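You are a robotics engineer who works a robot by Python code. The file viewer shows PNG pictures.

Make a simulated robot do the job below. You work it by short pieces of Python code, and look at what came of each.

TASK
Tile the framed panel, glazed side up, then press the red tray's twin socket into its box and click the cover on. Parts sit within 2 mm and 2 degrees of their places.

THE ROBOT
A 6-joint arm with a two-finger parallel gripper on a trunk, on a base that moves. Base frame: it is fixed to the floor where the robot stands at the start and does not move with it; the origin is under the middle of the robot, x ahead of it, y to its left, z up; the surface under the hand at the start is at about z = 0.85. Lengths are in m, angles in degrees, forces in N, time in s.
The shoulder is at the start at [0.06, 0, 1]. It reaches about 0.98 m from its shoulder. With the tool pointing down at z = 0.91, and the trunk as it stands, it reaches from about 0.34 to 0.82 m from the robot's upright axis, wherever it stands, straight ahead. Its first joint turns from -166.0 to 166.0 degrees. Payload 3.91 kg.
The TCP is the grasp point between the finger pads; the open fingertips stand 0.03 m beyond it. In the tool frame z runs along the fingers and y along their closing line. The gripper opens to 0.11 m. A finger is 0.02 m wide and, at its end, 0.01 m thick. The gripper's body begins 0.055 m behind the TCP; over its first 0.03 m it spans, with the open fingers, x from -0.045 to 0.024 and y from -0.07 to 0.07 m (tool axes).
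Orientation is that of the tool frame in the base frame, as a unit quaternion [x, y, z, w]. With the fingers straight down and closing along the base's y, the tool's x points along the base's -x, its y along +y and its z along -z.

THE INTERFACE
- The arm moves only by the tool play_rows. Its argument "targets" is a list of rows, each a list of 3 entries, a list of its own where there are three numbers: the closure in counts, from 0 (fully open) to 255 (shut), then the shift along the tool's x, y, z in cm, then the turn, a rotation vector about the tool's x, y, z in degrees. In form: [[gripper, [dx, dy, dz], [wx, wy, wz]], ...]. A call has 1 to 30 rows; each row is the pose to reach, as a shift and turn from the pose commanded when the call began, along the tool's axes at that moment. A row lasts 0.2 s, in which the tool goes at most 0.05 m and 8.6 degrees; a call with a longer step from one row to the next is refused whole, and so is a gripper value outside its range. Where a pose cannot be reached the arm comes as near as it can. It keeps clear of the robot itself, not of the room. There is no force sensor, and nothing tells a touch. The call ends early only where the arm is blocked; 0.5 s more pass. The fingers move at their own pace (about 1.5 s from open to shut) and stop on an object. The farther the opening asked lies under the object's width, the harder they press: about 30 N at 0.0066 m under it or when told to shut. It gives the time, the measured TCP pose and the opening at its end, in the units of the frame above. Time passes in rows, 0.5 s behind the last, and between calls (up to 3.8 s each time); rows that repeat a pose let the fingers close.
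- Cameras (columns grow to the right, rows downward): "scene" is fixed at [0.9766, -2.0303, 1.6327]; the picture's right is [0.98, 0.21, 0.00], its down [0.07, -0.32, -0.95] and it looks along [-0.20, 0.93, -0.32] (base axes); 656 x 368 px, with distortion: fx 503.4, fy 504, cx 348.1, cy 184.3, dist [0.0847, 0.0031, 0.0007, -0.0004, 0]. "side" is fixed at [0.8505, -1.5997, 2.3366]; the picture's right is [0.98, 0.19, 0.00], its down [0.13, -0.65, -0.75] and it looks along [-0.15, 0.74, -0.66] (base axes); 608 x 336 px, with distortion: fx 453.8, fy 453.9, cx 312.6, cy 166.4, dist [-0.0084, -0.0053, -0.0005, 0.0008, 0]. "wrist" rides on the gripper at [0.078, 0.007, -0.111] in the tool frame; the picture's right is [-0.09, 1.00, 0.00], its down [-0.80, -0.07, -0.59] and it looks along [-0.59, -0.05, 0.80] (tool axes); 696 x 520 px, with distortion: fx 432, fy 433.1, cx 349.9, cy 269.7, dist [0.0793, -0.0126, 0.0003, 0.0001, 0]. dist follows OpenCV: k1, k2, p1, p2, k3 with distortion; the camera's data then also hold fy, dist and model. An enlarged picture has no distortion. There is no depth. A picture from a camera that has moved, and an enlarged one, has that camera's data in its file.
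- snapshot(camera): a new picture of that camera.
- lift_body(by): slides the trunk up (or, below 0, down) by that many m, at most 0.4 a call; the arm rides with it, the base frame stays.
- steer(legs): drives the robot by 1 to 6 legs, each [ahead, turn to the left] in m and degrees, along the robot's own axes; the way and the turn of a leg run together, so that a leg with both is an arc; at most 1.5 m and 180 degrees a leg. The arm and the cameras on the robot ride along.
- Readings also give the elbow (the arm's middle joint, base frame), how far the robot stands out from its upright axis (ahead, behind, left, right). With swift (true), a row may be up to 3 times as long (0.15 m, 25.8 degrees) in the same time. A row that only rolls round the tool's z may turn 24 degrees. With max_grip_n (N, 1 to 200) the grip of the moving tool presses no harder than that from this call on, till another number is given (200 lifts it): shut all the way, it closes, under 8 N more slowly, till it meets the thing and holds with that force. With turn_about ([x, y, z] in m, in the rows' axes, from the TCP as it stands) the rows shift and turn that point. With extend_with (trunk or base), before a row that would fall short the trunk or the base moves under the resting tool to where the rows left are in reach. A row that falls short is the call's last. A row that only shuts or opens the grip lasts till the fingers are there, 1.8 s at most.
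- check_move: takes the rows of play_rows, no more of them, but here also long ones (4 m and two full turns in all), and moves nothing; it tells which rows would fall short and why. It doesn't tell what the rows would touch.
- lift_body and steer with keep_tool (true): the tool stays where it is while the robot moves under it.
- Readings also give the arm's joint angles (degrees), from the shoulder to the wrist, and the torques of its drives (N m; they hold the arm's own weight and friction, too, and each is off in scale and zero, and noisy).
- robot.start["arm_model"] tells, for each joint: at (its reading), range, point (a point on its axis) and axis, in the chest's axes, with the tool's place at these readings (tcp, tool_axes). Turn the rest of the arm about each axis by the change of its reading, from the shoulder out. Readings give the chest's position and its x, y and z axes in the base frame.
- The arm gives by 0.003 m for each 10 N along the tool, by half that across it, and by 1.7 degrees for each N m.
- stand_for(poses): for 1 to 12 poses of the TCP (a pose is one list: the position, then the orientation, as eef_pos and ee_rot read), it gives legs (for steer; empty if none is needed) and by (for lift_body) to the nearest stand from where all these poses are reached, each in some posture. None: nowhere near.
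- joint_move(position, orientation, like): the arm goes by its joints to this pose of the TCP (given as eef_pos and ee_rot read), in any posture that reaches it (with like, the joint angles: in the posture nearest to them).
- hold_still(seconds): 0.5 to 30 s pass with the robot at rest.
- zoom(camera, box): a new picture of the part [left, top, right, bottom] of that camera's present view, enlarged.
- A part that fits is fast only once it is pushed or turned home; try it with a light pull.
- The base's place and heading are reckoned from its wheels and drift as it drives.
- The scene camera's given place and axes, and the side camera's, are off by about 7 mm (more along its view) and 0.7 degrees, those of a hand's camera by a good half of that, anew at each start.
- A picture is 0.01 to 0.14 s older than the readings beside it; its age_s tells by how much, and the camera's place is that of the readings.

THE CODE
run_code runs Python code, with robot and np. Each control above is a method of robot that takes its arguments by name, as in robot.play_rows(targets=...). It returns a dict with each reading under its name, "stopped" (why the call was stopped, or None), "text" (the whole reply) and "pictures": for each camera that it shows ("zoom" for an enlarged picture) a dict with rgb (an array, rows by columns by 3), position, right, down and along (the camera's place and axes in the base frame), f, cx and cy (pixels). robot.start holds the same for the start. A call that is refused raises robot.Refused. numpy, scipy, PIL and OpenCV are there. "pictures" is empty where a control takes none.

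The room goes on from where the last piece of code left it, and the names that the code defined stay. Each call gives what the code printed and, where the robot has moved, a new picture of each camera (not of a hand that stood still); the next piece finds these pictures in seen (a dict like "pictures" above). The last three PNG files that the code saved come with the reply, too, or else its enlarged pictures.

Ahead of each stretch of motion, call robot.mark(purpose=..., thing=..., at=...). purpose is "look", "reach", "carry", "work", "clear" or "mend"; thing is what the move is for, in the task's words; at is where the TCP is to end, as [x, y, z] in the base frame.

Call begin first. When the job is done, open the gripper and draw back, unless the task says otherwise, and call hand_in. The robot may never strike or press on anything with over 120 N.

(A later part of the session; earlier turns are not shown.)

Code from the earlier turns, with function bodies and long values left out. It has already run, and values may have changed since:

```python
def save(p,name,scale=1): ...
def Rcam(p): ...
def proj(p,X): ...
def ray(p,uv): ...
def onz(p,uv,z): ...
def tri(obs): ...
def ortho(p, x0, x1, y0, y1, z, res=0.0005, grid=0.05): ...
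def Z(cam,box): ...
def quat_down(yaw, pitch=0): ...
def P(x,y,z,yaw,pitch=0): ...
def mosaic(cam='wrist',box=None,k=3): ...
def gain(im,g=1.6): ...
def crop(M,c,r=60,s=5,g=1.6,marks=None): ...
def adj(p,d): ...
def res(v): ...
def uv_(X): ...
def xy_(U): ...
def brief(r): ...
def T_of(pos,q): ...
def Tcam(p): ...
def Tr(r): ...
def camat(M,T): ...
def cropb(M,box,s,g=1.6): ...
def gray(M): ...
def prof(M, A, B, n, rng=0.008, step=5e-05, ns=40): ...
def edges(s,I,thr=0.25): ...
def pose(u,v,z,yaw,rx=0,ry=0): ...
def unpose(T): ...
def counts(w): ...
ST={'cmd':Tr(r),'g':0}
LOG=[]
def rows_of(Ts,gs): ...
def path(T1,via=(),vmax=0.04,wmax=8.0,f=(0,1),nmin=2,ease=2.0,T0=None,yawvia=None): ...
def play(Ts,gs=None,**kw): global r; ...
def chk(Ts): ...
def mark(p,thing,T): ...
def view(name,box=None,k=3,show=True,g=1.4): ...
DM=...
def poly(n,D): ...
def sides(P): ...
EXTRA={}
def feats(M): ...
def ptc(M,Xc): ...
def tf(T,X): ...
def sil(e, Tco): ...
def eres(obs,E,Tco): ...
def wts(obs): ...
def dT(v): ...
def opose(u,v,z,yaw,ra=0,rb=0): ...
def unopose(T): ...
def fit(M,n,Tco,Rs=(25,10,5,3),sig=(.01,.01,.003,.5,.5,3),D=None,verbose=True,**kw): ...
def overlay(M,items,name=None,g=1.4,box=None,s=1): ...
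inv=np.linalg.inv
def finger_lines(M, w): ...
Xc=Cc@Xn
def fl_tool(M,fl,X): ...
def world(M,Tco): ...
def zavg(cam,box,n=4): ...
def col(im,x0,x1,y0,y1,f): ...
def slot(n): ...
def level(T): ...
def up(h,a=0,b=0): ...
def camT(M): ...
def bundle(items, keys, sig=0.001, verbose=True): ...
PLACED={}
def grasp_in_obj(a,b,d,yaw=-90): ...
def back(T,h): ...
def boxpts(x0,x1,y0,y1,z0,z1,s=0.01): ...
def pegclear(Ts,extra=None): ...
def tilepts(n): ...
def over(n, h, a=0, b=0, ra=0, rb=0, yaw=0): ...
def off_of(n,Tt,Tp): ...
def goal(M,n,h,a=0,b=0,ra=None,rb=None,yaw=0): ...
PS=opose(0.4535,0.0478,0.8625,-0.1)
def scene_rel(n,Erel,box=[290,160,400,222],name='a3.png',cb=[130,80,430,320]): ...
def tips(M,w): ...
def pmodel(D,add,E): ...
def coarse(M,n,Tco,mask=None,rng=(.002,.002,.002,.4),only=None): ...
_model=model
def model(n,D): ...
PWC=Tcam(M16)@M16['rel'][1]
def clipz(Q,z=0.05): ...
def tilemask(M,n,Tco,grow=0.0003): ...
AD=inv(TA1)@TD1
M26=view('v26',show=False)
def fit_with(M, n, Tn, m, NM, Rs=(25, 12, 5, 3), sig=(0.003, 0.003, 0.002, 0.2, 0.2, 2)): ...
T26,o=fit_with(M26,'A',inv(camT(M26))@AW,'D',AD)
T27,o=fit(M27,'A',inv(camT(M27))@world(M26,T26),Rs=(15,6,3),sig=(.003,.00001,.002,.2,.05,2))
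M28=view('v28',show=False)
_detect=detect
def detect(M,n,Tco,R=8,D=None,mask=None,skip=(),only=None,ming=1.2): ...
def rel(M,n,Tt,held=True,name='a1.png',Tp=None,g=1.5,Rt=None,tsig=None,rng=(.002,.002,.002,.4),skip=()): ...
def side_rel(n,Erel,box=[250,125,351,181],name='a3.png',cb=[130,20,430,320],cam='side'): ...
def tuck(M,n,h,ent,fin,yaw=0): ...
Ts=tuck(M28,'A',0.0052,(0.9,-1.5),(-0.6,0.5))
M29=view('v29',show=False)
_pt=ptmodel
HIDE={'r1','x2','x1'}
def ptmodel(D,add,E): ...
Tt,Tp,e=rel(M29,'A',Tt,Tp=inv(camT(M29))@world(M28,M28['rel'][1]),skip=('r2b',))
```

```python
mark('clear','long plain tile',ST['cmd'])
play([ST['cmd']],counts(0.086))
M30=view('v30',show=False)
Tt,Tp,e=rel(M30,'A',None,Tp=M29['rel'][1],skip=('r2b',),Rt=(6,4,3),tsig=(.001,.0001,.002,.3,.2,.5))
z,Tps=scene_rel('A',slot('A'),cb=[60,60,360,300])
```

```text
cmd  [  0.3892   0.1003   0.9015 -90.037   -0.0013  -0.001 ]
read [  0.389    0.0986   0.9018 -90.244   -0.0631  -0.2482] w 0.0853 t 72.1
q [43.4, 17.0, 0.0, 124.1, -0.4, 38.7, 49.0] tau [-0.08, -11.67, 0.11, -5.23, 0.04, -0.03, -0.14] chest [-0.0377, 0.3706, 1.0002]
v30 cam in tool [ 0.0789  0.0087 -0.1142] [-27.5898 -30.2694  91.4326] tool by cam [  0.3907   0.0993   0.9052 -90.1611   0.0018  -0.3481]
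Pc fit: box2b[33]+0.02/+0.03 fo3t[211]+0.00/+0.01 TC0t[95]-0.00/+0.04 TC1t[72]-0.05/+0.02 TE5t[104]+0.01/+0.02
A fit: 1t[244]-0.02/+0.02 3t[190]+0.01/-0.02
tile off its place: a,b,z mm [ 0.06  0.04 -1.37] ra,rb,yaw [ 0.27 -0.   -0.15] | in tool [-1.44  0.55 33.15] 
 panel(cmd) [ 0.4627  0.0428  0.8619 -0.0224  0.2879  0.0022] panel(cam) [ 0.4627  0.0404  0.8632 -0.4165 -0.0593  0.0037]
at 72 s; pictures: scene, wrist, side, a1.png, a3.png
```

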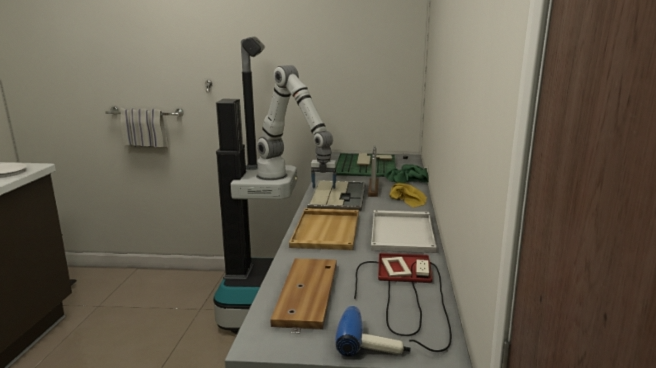

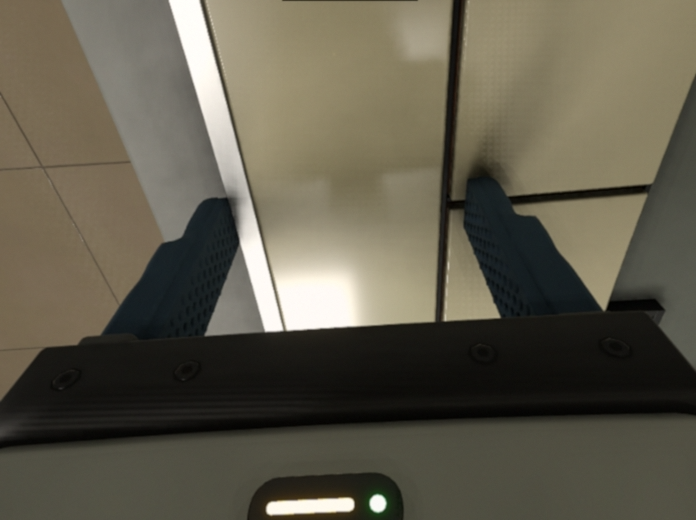

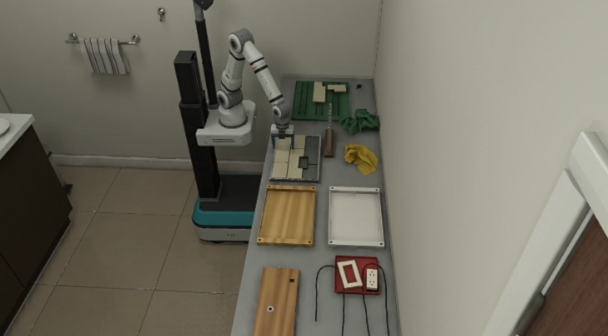

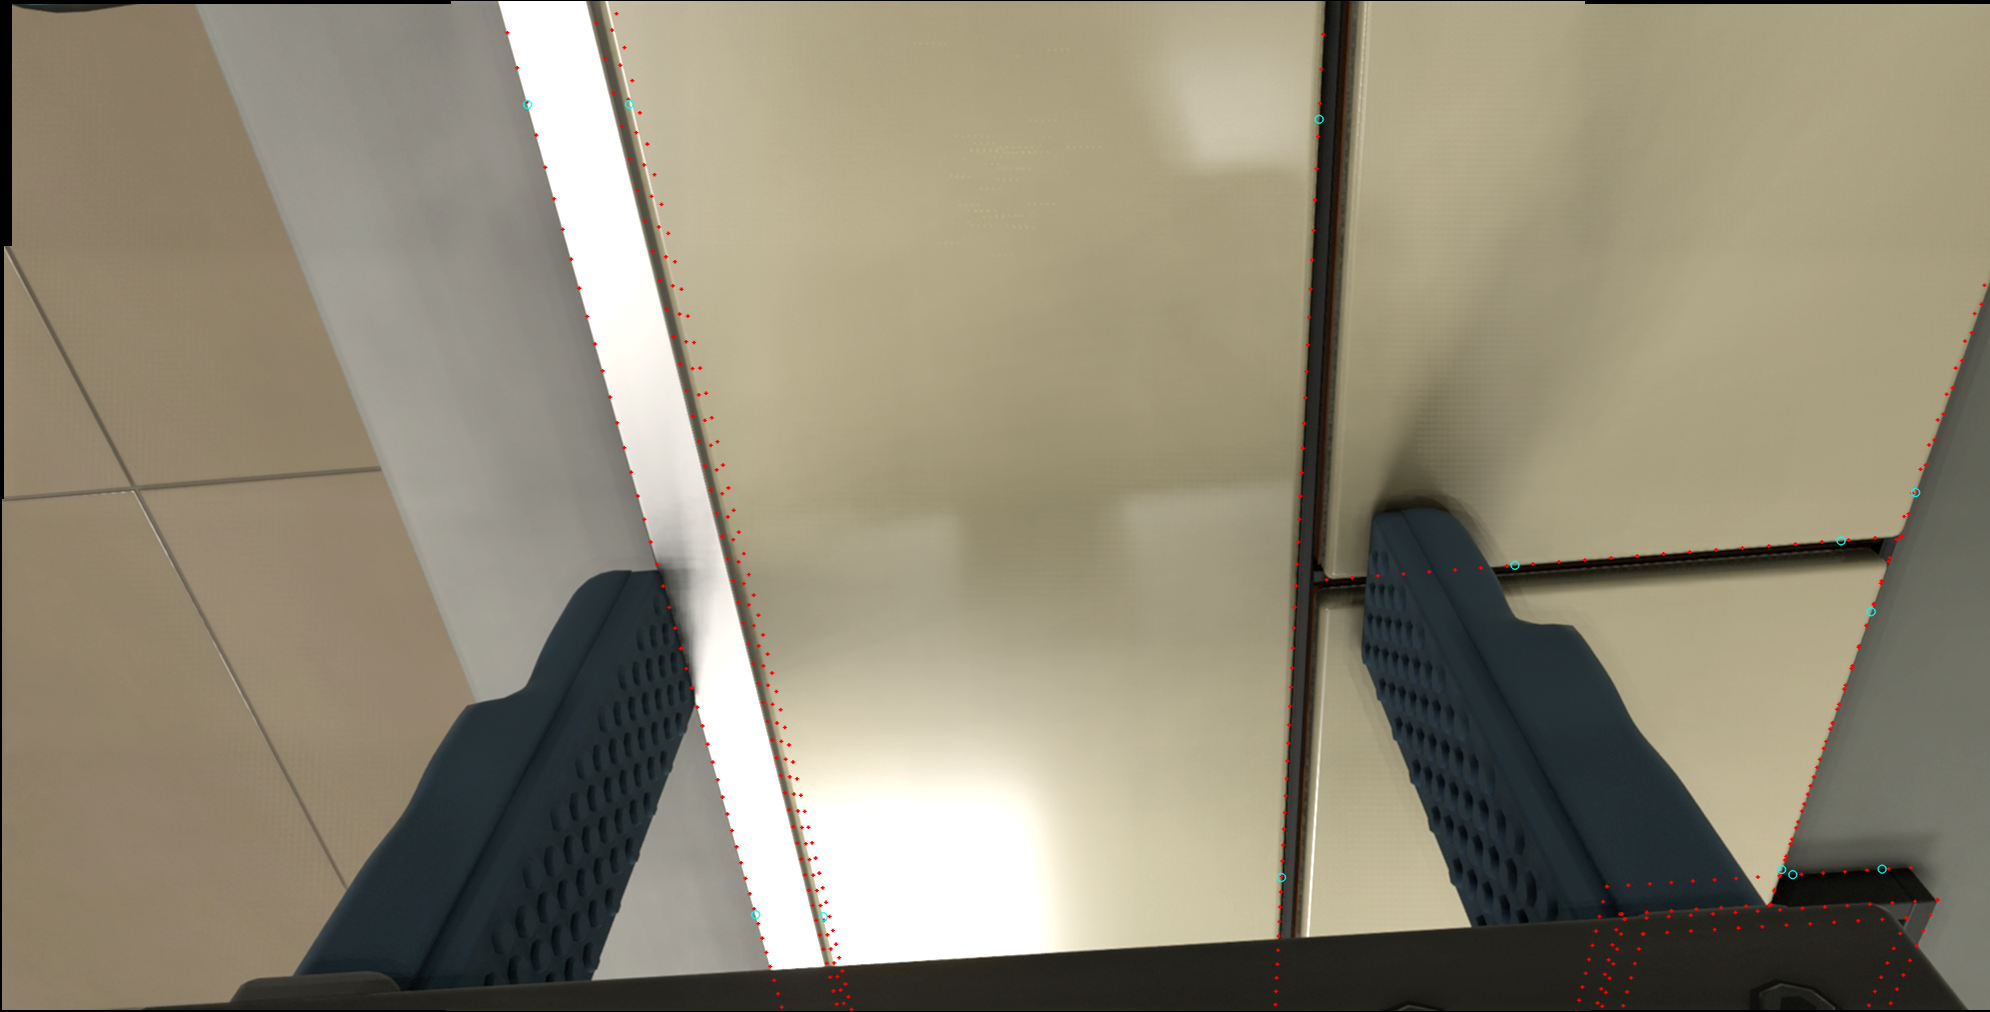

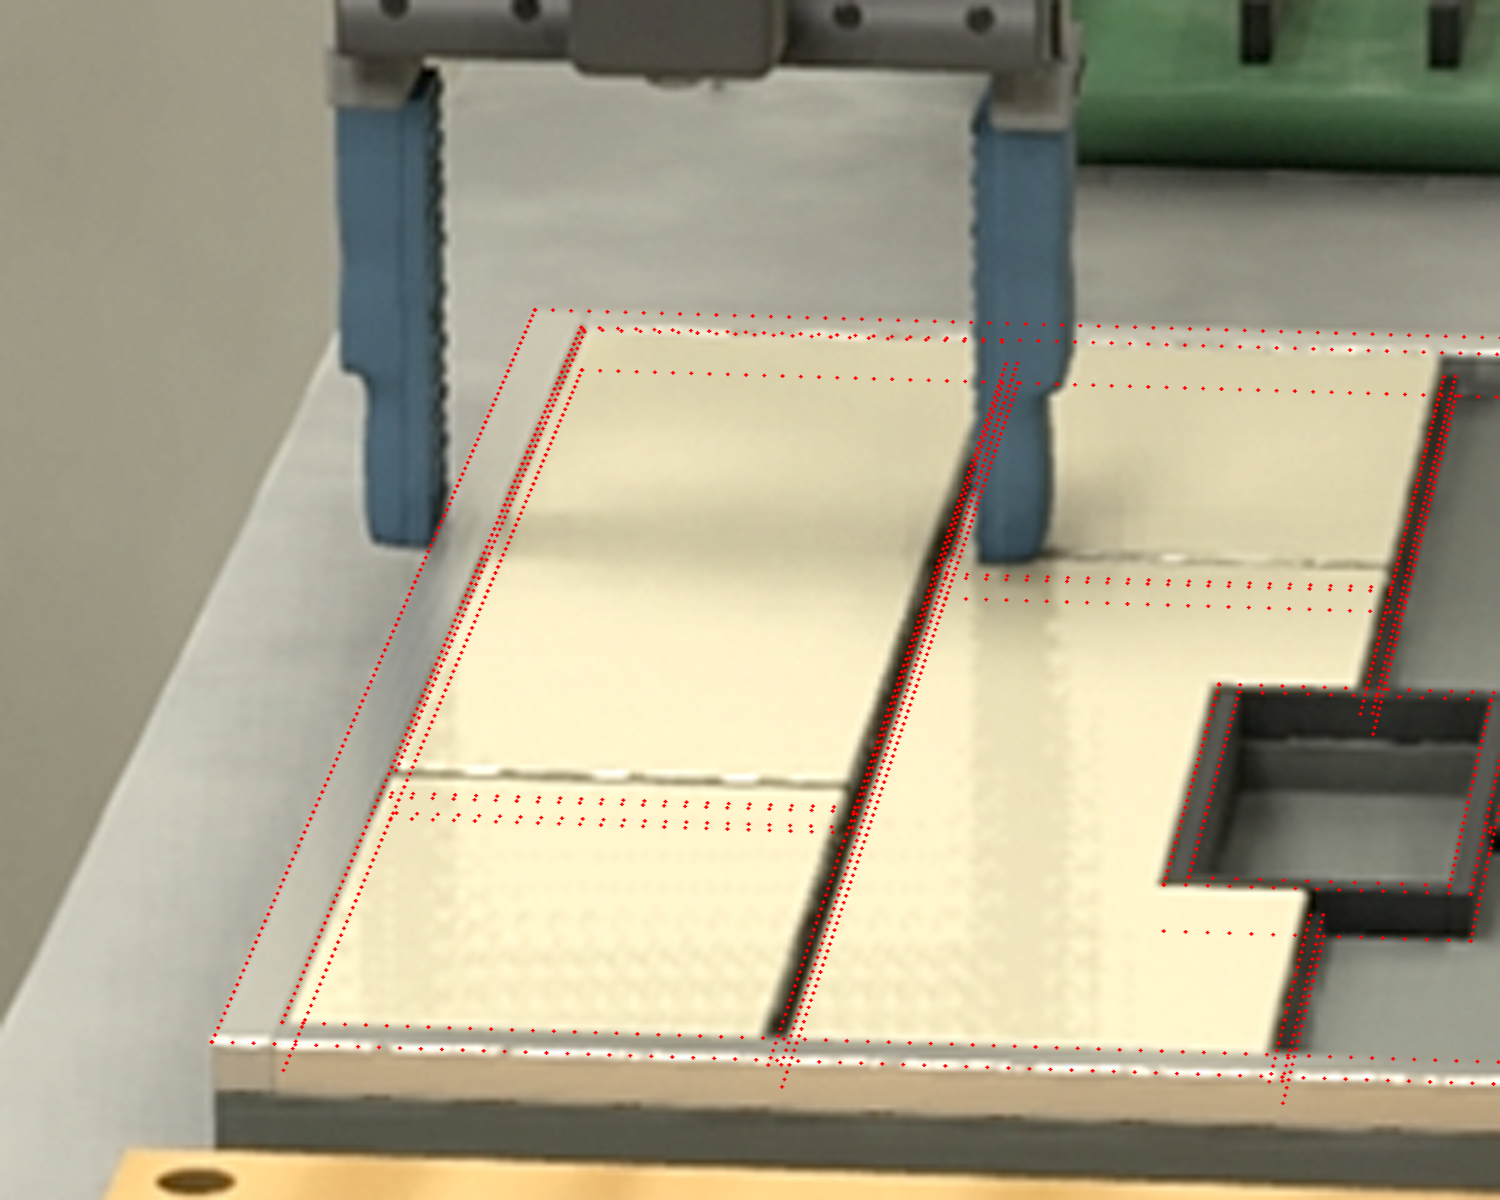

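```python
PLACED['A']=slot('A')@up(0,-0.0002,0.0004)
DW=level(world(M26,T26))@AD; pD=unopose(DW); print(pD)
DW=opose(pD[0]+0.0005,pD[1],0.8741,pD[3]-0.15)
Tg=DW@grasp_in_obj(0,0.0015,0.0032,yaw=90); p=unpose(Tg); p0=unpose(ST['cmd']); print(p)
Ts=path(Tg,via=[(p0[0],p0[1],p0[2]+0.05),(0.44,0.38,0.965),(p[0],p[1],p[2]+0.07)],vmax=0.047,ease=3)
print(len(Ts),pegclear(Ts).min())
mark('reach','long tile with the corner notch',Tg)
play(Ts)
M31=view('v31',show=False)
T31,o=fit(M31,'D',inv(camT(M31))@DW,Rs=(25,12,5,3),sig=(.003,.003,.002,.2,.2,2)); print(unopose(world(M31,T31)),'in tool',tf(Xc@T31,[0,0.0015,0]))
overlay(M31,[('D',T31,o)],'a1.png')
```

```text
[   0.558     0.6515    0.8742 -179.9012   -0.0098    0.0034]
[  0.5585   0.65     0.9009 -90.0512   0.       0.    ]
17 126.0
cmd  [  0.5585   0.65     0.9009 -90.0512   0.       0.    ]
read [  0.5567   0.6495   0.9011 -90.244    0.0985  -0.2365] w 0.0853 t 75.9
q [-28.0, 32.4, 0.0, 98.0, -0.3, 49.9, 120.4] tau [-0.53, -17.24, 0.01, -6.23, 0.05, -0.11, -0.14] chest [-0.0376, 0.3706, 1.0002]
v31 cam in tool [ 0.0781  0.0073 -0.1132] [-27.6787 -30.1895  91.4847] tool by cam [  0.5572   0.6494   0.9035 -90.1763   0.0479  -0.3427]
D fit: 1t[212]+0.03/-0.04 3t[223]-0.05/+0.04 4b[32]+0.02/-0.02
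[  0.5587   0.6509   0.872  179.9496  -0.4083  -0.0006] in tool [-0.0005  0.0002  0.0289]
at 76 s; pictures: scene, wrist, side, a1.png
```

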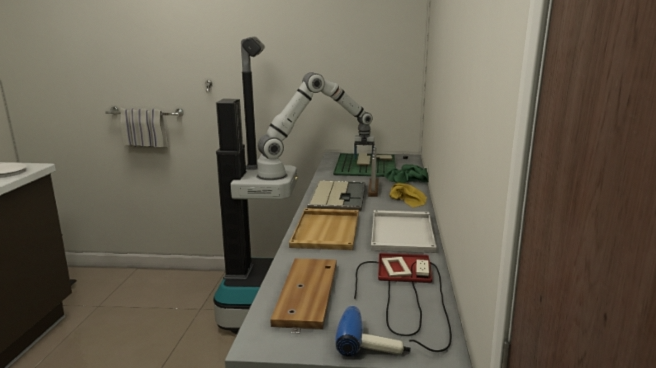

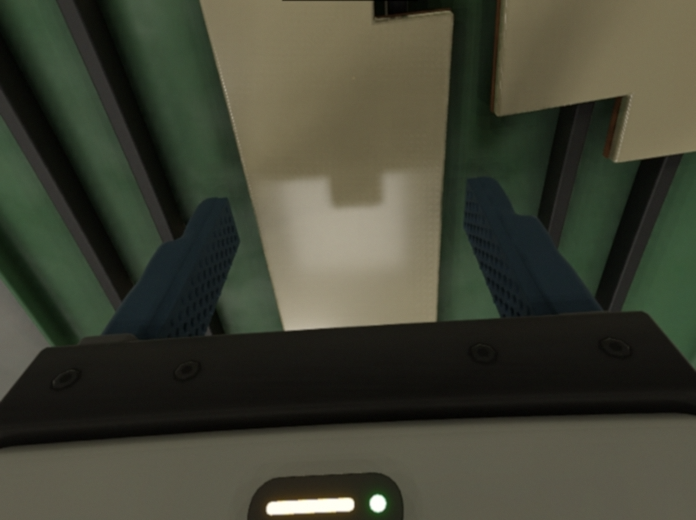

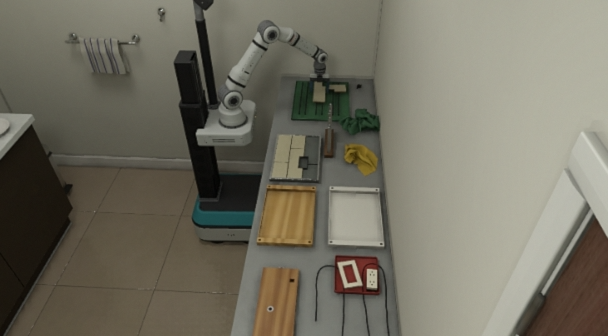

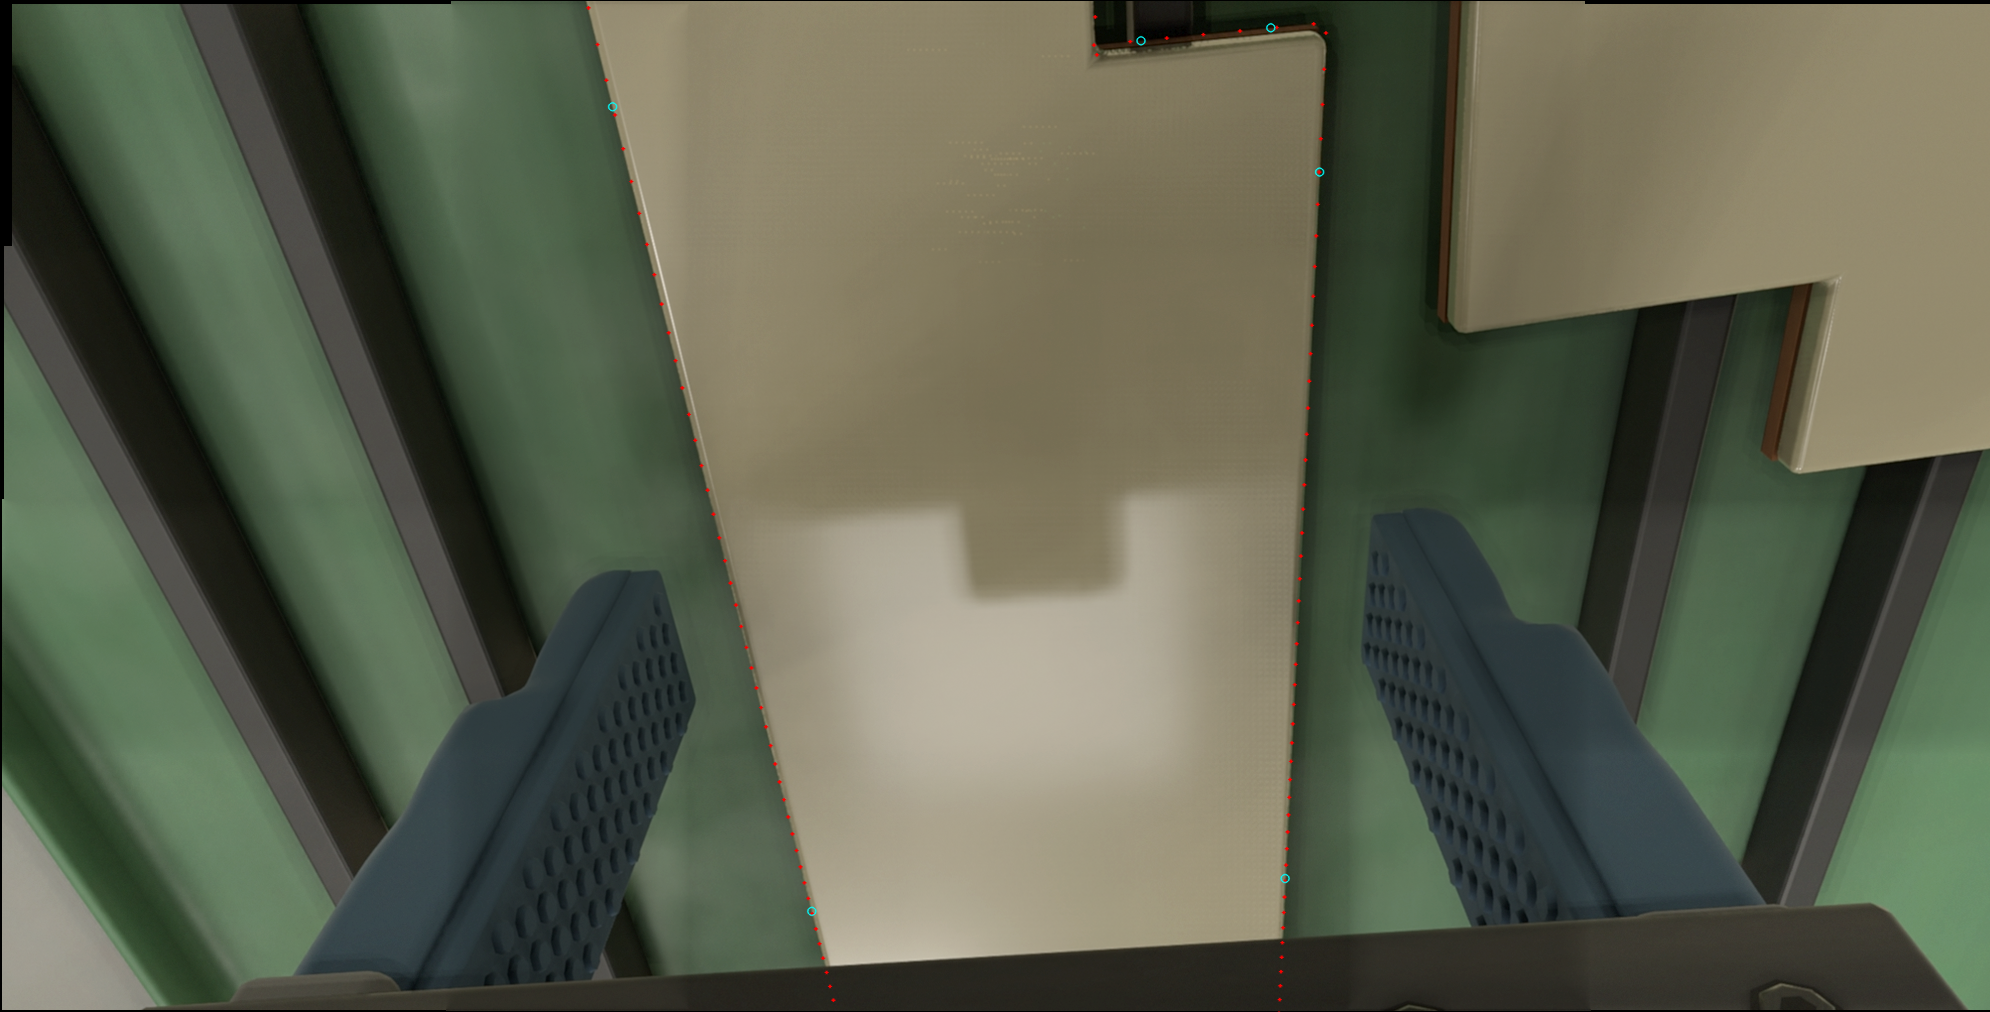

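```python
FW=opose(0.6665,0.700,0.872,90.5)
TF,o=fit(M31,'F',inv(camT(M31))@FW,Rs=(60,30,12,5,3),sig=(.01,.01,.001,.2,.2,3)); print(unopose(world(M31,TF))); FW=world(M31,TF)
T=ST['cmd']@dT([0,0.0001,0.0021,0,0,0])
play([T])
M32=view('v32',show=False)
T32,o=fit(M32,'D',T31@up(.002),Rs=(15,6,3),sig=(.003,.003,.002,.2,.2,2)); d=tf(Xc@T32,[0,0.0015,0]); print(unopose(world(M32,T32)),'in tool',d)
if 0.0255<d[2]<0.0274:
    play([T,T],counts(0.063))
    M33=view('v33',show=False)
    T33,o=fit(M33,'D',T32,Rs=(10,5,3),sig=(.002,.002,.002,.2,.2,1)); print(unopose(world(M33,T33)),'in tool',tf(Xc@T33,[0,0.0015,0]))
    overlay(M33,[('D',T33,o),('F',inv(camT(M33))@FW,None)],'a1.png')
```

```text
F fit: 2b[55]-0.00/+0.01 3t[66]+0.01/-0.03 4b[32]-0.01/-0.01 5t[47]+0.01/+0.00
[ 0.6624  0.6969  0.8734 93.4686 -0.0064  0.0312]
cmd  [  0.5586   0.65     0.8988 -90.0512   0.       0.    ]
read [  0.5599   0.65     0.8998 -90.244    0.0985  -0.2365] w 0.0853 t 76.5
q [-28.0, 32.6, 0.0, 97.9, -0.3, 49.6, 120.3] tau [-0.3, -16.74, -0.01, -6.52, -0.03, -0.05, -0.11] chest [-0.0374, 0.3708, 1.0001]
v32 cam in tool [ 0.0776  0.0068 -0.1124] [-27.7331 -30.1941  91.434 ] tool by cam [  0.56     0.6494   0.9014 -90.1257   0.0343  -0.3841]
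D fit: 1t[226]+0.01/-0.01 3t[220]-0.01/+0.02 4b[33]+0.03/-0.03
[  0.5585   0.6509   0.8727 179.9305  -0.4719  -0.0063] in tool [-0.0006 -0.0001  0.0261]
cmd  [  0.5586   0.65     0.8988 -90.0512   0.       0.    ]
read [  0.5584   0.6496   0.9003 -90.244    0.0985  -0.2365] w 0.0697 t 77.7
q [-28.0, 32.6, 0.0, 97.9, -0.3, 49.7, 120.3] tau [-0.72, -16.56, 0.06, -5.49, 0.05, 0.1, -0.12] chest [-0.0376, 0.3706, 1.0002]
v33 cam in tool [ 0.0793  0.0065 -0.1131] [-27.8161 -30.0849  91.3975] tool by cam [  0.5585   0.6507   0.9026 -90.0507  -0.0666  -0.3749]
D fit: 1t[220]+0.00/-0.00 3t[180]-0.01/+0.00 4b[32]+0.03/-0.03
[  0.5588   0.6508   0.8722 179.9076  -0.4885  -0.0093] in tool [-0.0007  0.0001  0.0266]
at 78 s; pictures: scene, wrist, side, a1.png
```

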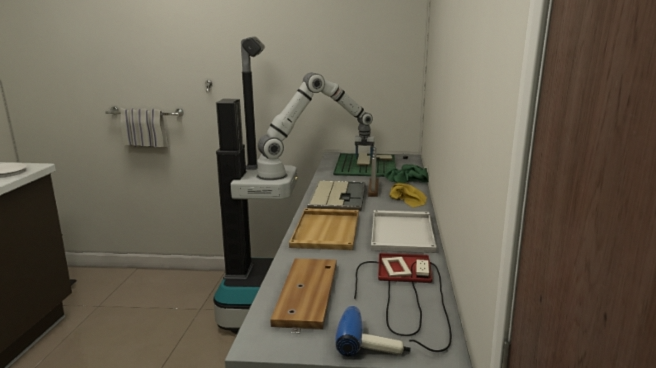

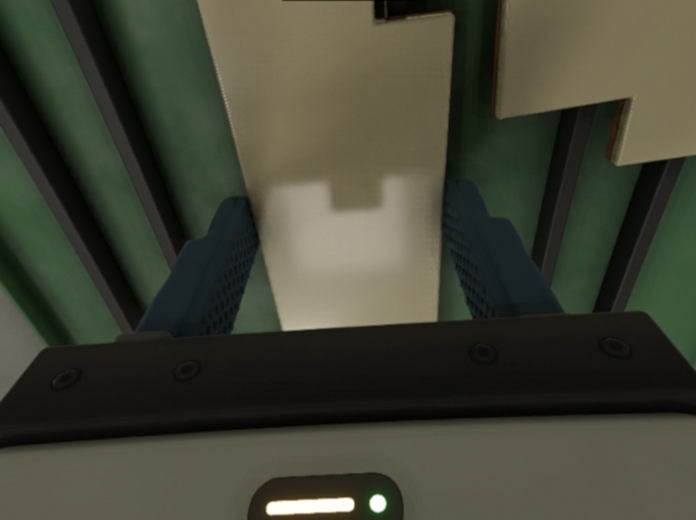

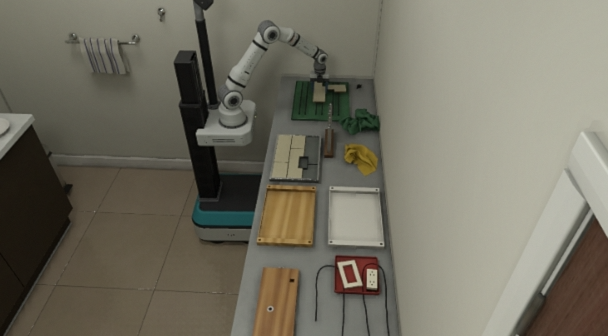

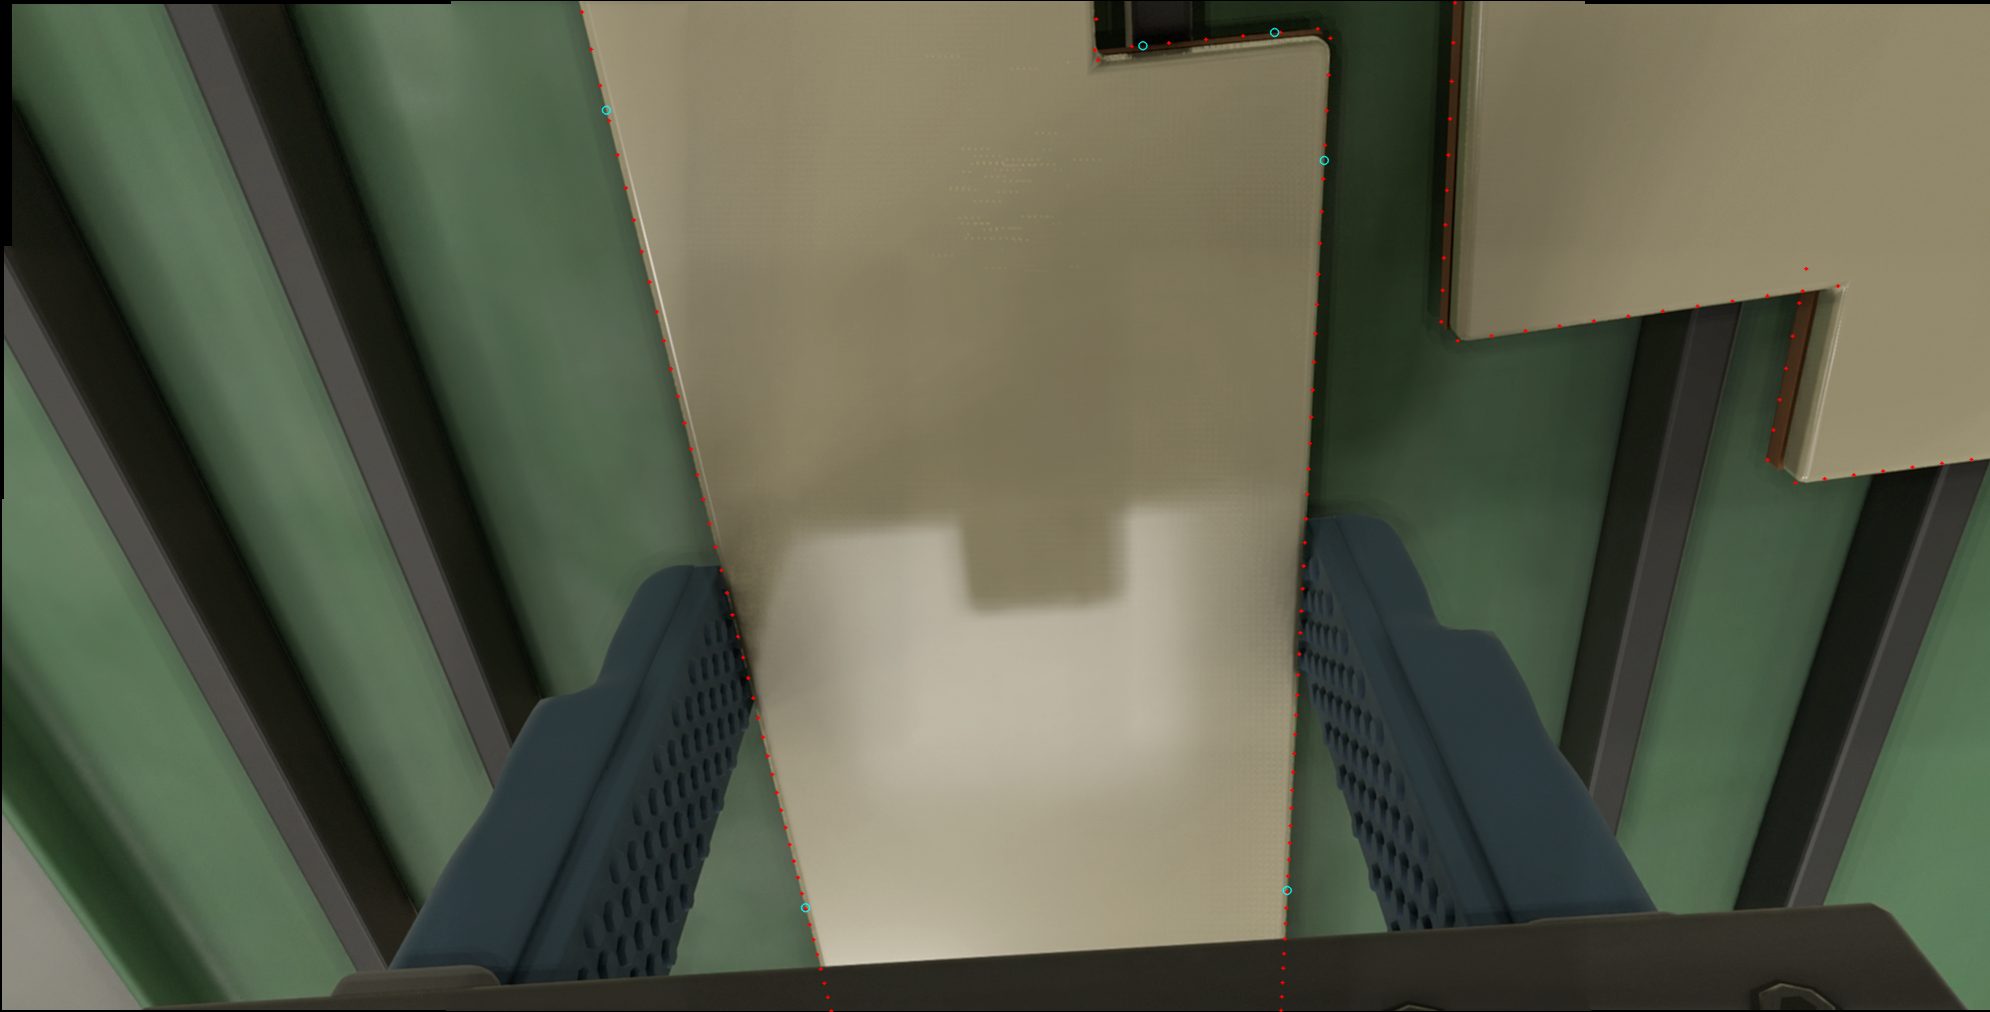

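```python
pD=unopose(world(M33,T33)); G=inv(ST['cmd'])@opose(*pD[:4],-0.38,0)
PW=opose(0.4633,0.0426,0.8618,-0.3)
T=PW@over('D',0.0115)@inv(G); p=unpose(T); p0=unpose(ST['cmd']); print(p0,p)
Ts=path(T,via=[(p0[0],p0[1],p0[2]+0.015),(p0[0]-0.004,p0[1]-0.012,p0[2]+0.036),(0.50,0.42,0.938),(0.505,0.22,0.938),(p[0]-0.003,p[1]+0.012,p[2]+0.028)],vmax=0.04,wmax=8.4,ease=2.6,f=(0.03,0.72))
A_=np.array([unpose(t)[:4] for t in Ts]); print(len(Ts)); print(A_.T.round(3)); print(pegclear(Ts,tf(G,tilepts('D'))))
X_=np.array([uv_(tf(t@G,tilepts('D'))) for t in Ts]); print(X_[...,2].min(1),X_[...,1].max(),X_[...,0].min())
print(robot.check_move(targets=rows_of(Ts[:30],[ST['g']]*30))['text'])
```

```text
[  0.5586   0.65     0.8988 -90.0512   0.       0.    ] [ 0.5367  0.0989  0.9074 89.7412  0.0003 -0.38  ]
29
[[  0.558   0.556   0.55    0.544   0.539   0.535   0.53    0.526   0.523   0.519   0.516   0.514   0.511   0.509   0.507   0.506   0.504   0.503   0.503
    0.502   0.503   0.503   0.505   0.508   0.513   0.522   0.531   0.536   0.537]
 [  0.65    0.642   0.617   0.595   0.576   0.558   0.541   0.525   0.509   0.494   0.479   0.464   0.45    0.435   0.42    0.404   0.388   0.372   0.355
    0.337   0.317   0.295   0.268   0.232   0.193   0.155   0.12    0.103   0.099]
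 [  0.906   0.926   0.932   0.934   0.935   0.936   0.936   0.936   0.937   0.937   0.937   0.937   0.937   0.937   0.938   0.938   0.938   0.938   0.938
    0.938   0.938   0.938   0.938   0.938   0.937   0.936   0.928   0.914   0.907]
 [-90.051 -87.436 -79.501 -71.249 -62.997 -54.745 -46.493 -38.241 -29.989 -21.737 -13.485  -5.233   3.019  11.271  19.524  27.776  36.028  44.28   52.532
   60.784  69.036  77.288  85.54   89.741  89.741  89.741  89.741  89.741  89.741]]
[272. 267. 246. 224. 203. 186. 173. 163. 157. 153. 151. 150. 145. 133. 122. 112. 103.  94.  83.  73.  63.  55.  49.  45.  40.  31.  22.  17.  16.]
[0.8715 0.891  0.8973 0.8993 0.9004 0.9011 0.9016 0.9019 0.9021 0.9023 0.9026 0.9028 0.9029 0.9031 0.9033 0.9034 0.9035 0.9036 0.9037 0.9038 0.9038 0.9039
 0.9038 0.9036 0.9032 0.9021 0.8937 0.8798 0.8733] 0.760992814728653 0.39734798363734414
every row is in reach
at 78 s; pictures: scene, wrist, side
```

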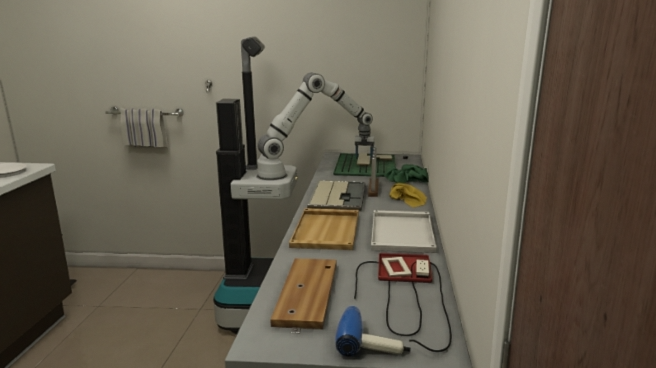

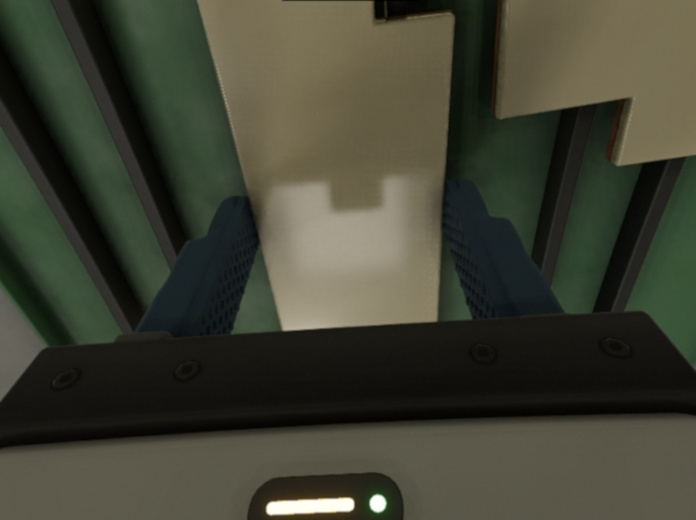

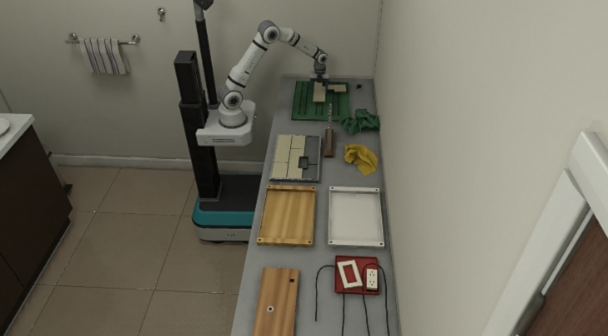

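```python
mark('carry','long tile with the corner notch',PW@over('D',0.005)@inv(G))
play(Ts)
M34=view('v34',show=False)
Tt,Tp,e=rel(M34,'D',T33,Tp=inv(camT(M34))@PW,rng=(.004,.004,.002,.7))
```

```text
cmd  [ 0.5367  0.0989  0.9074 89.7412  0.0003 -0.38  ]
read [ 0.5379  0.0971  0.9079 89.4328 -0.0865  0.0751] w 0.0697 t 84.0
q [33.0, 29.9, 0.0, 101.2, 0.0, 49.0, -120.6] tau [-0.15, -17.34, 0.12, -6.98, -0.09, 0.02, -0.15] chest [-0.0375, 0.3706, 1.0001]
v34 cam in tool [ 0.0781  0.0072 -0.1118] [-27.822  -30.1356  91.4395] tool by cam [ 0.5371  0.0973  0.9089 89.5716 -0.2398 -0.0953]
D* fit: 1t[173]-0.04/+0.02 3t[193]+0.06/-0.02 4b[33]-0.02/-0.01
Pc fit: fo1t[194]-0.03/+0.03 TC3t[50]+0.04/+0.07 TE6t[112]+0.03/-0.03 TE7t[84]-0.05/-0.05
tile off its place: a,b,z mm [ 1.37 -0.71 10.48] ra,rb,yaw [-0.42  0.01 -0.28] | in tool [ 0.8   0.19 26.53] 
 panel(cmd) [ 0.4621  0.0431  0.8625 -0.019   0.3567 -0.0183] panel(cam) [ 0.463   0.0425  0.8618 -0.4585  0.0719  0.2235]
at 84 s; pictures: scene, wrist, side, a1.png
```

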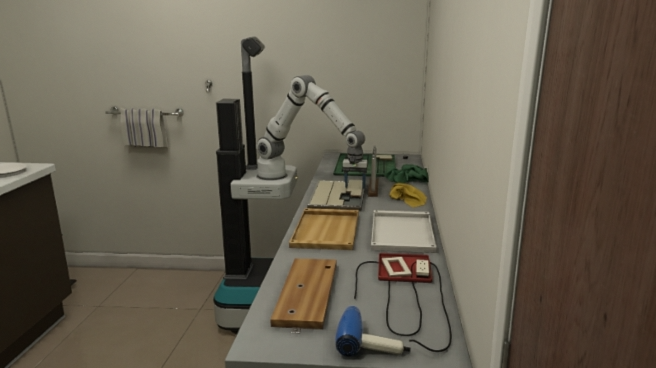

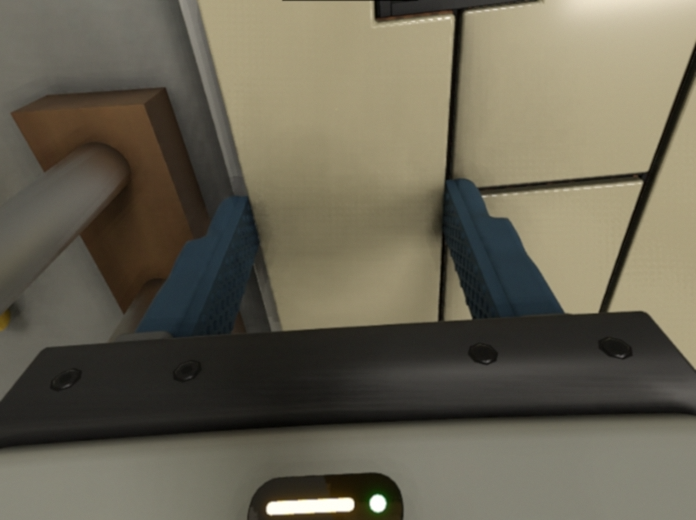

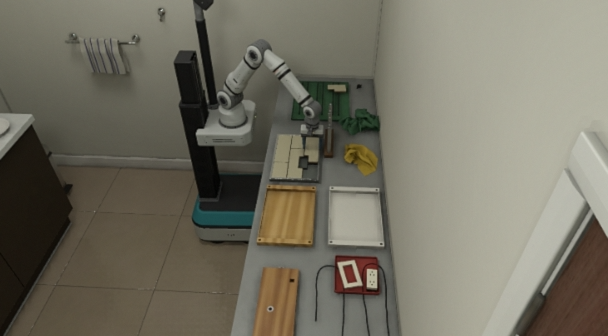

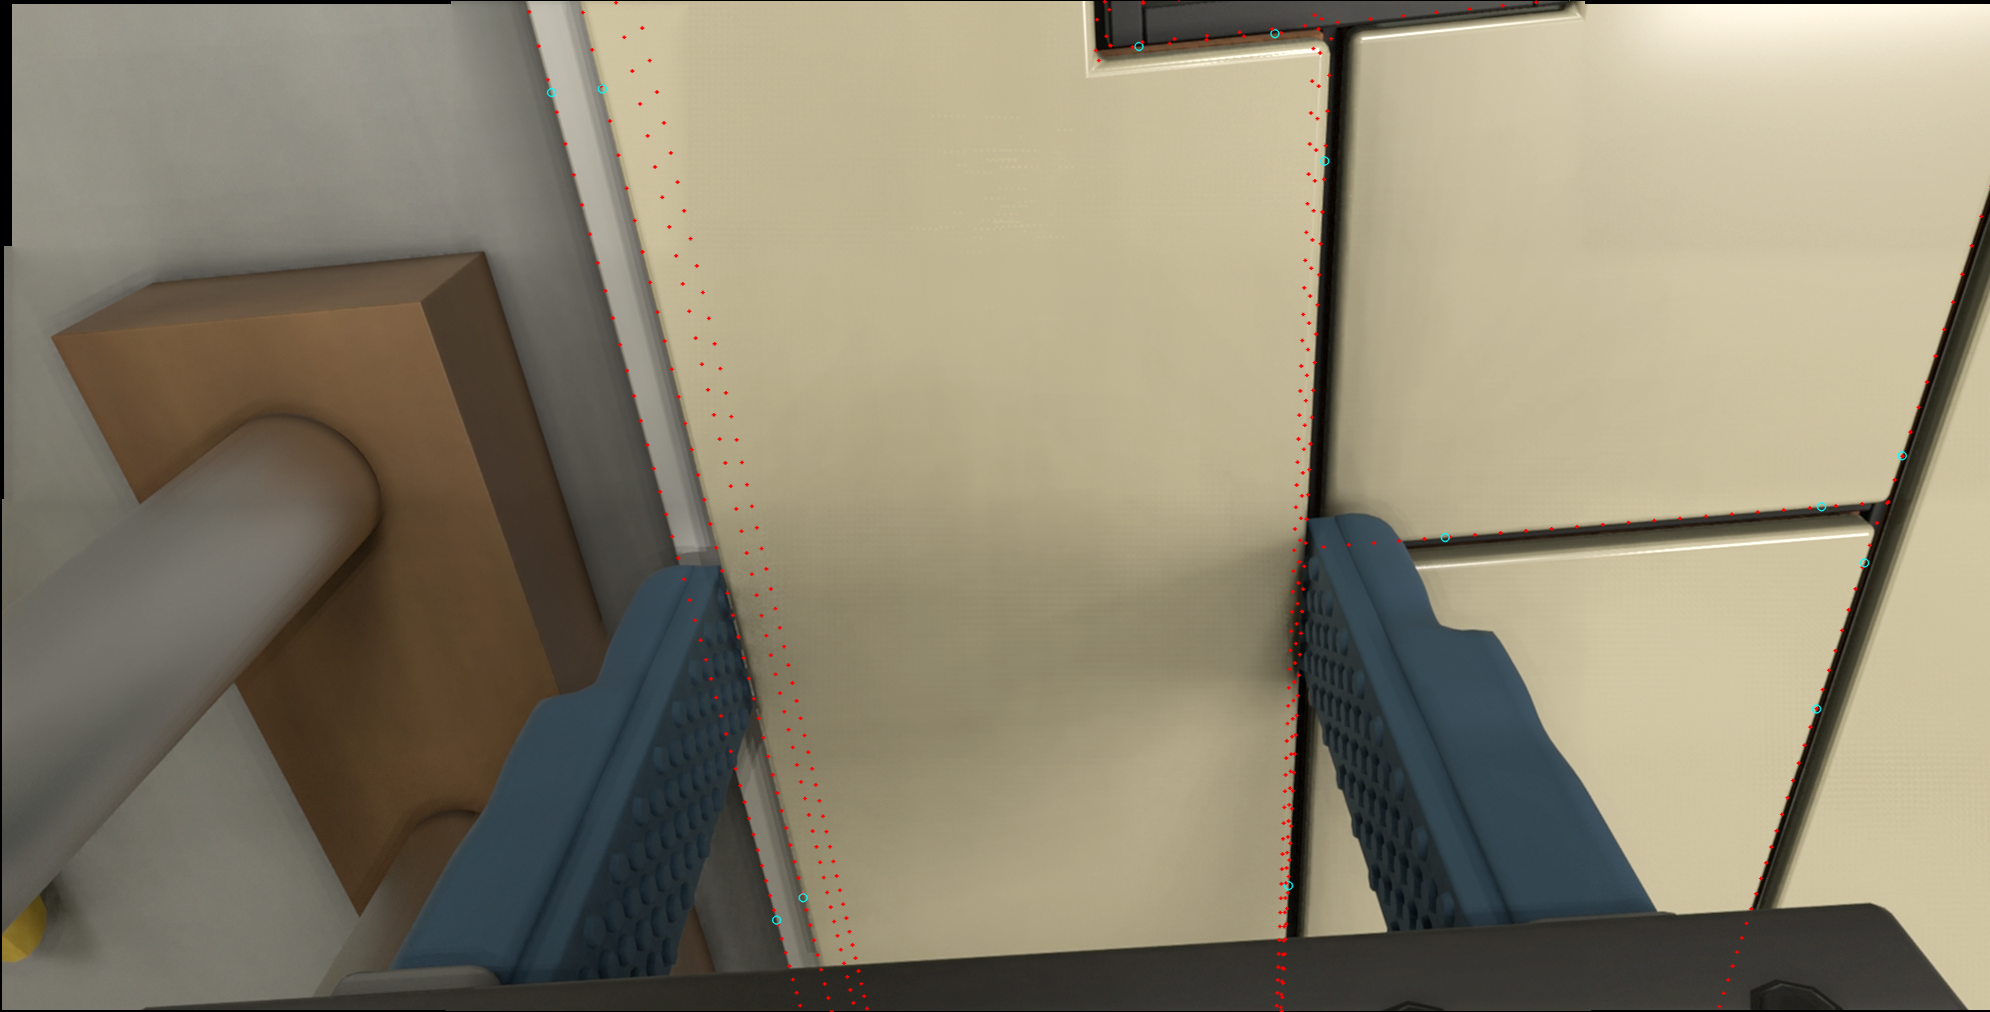

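```python
import inspect
print(DM)
print(ST['g'], unpose(ST['cmd']))
print(M34['rel'])
```

```text
{'W': 0.07, 'L': 0.221, 'H': 0.109, 't': 0.0075, 'rho': 0.001, 'e1': -0.0405, 'e2': 0.0525, 'de': 0.022, 'nD': 0.051, 'dD': np.float64(0.02202124909489457), 'nF': 0.039, 'dF': 0.022, 'pitch': 0.073, 'rw': 0.002, 'rh': 0.0035, 'Pa': 0.1085, 'Pb': 0.167, 'xb': 0.056, 'fh': 0.0075, 'bh': 0.0075, 'ba0': 0.0135, 'ba1': 0.0595, 'bb0': -0.096, 'bb1': -0.004, 'bw': 0.0035, 'fr': 0.0002, 'fw': 0.009, 'rr': 0.0003}
109 [ 0.5367  0.0989  0.9074 89.7412  0.0003 -0.38  ]
(array([[-0.9965,  0.0836,  0.0001, -0.0008],
       [ 0.067 ,  0.797 ,  0.6003, -0.0204],
       [ 0.0501,  0.5982, -0.7998,  0.1594],
       [ 0.    ,  0.    ,  0.    ,  1.    ]]), array([[-0.9961,  0.0885, -0.0003,  0.0684],
       [ 0.071 ,  0.8011,  0.5944, -0.0807],
       [ 0.0529,  0.592 , -0.8042,  0.1371],
       [ 0.    ,  0.    ,  0.    ,  1.    ]]), array([ 1.3738, -0.7075, 10.4834, -0.4219,  0.011 , -0.2828]))
at 84 s; pictures: none, as the robot has not moved
```

```python
M35=view('M35')
Tt,Tp,e=rel(M35,'D',M34['rel'][0],Tp=M34['rel'][1])
print(tips(M35,0.07))
print(PLACED.keys())
for c,l in LOG[-14:]: print(unpose(c).round(4), l['grip_width'], l['t'])
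```

```text
M35 cam in tool [ 0.0781  0.0072 -0.1118] [-27.822  -30.1356  91.4395] tool by cam [ 0.5371  0.0973  0.9089 89.5716 -0.2398 -0.0953]
D* fit: 1t[174]-0.02/+0.02 3t[192]+0.04/-0.03 4b[33]-0.01/+0.00
Pc fit: fo1t[193]-0.02/+0.02 TC3t[119]-0.01/+0.07 TE6t[112]+0.03/-0.03 TE7t[84]-0.03/-0.01
tile off its place: a,b,z mm [ 1.37 -0.7  10.48] ra,rb,yaw [-0.44  0.03 -0.28] | in tool [ 0.78  0.2  26.52] 
 panel(cmd) [ 0.4621  0.0431  0.8624 -0.017   0.4044 -0.0413] panel(cam) [ 0.463   0.0425  0.8617 -0.4566  0.1196  0.2004]
[[110.58  55.98  14.48]
 [119.58  55.95  14.48]
 [ 38.58  56.29  14.53]
 [ 29.58  56.33  14.54]]
dict_keys(['C', 'E', 'B', 'A'])
[  0.4667   0.47     0.9013 -89.85     0.       0.    ] 0.07 51.7
[  0.4667   0.47     0.9133 -89.85     0.       0.    ] 0.0695 52.9
[  0.3906  -0.0682   0.9071 -90.3708   0.       0.    ] 0.0695 57.2
[  0.3881  -0.0698   0.9    -90.5755   0.0009   0.0002] 0.0695 58.5
[  0.3881  -0.0698   0.9    -90.5755   0.0009   0.0002] 0.0863 59.3
[  0.4627   0.6677   0.9009 -89.65     0.       0.    ] 0.0863 63.9
[  0.4614   0.6677   0.9009 -89.65     0.       0.    ] 0.0693 65.1
[  0.3911   0.098    0.9066 -90.3644   0.       0.    ] 0.0693 69.9
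[  0.3892   0.1003   0.9015 -90.037   -0.0013  -0.001 ] 0.0693 71.3
[  0.3892   0.1003   0.9015 -90.037   -0.0013  -0.001 ] 0.0853 72.1
[  0.5585   0.65     0.9009 -90.0512   0.       0.    ] 0.0853 75.9
[  0.5586   0.65     0.8988 -90.0512   0.       0.    ] 0.0853 76.5
[  0.5586   0.65     0.8988 -90.0512   0.       0.    ] 0.0697 77.7
[ 0.5367  0.0989  0.9074 89.7412  0.0003 -0.38  ] 0.0697 84.0
at 84 s; pictures: M35.png, a1.png
```

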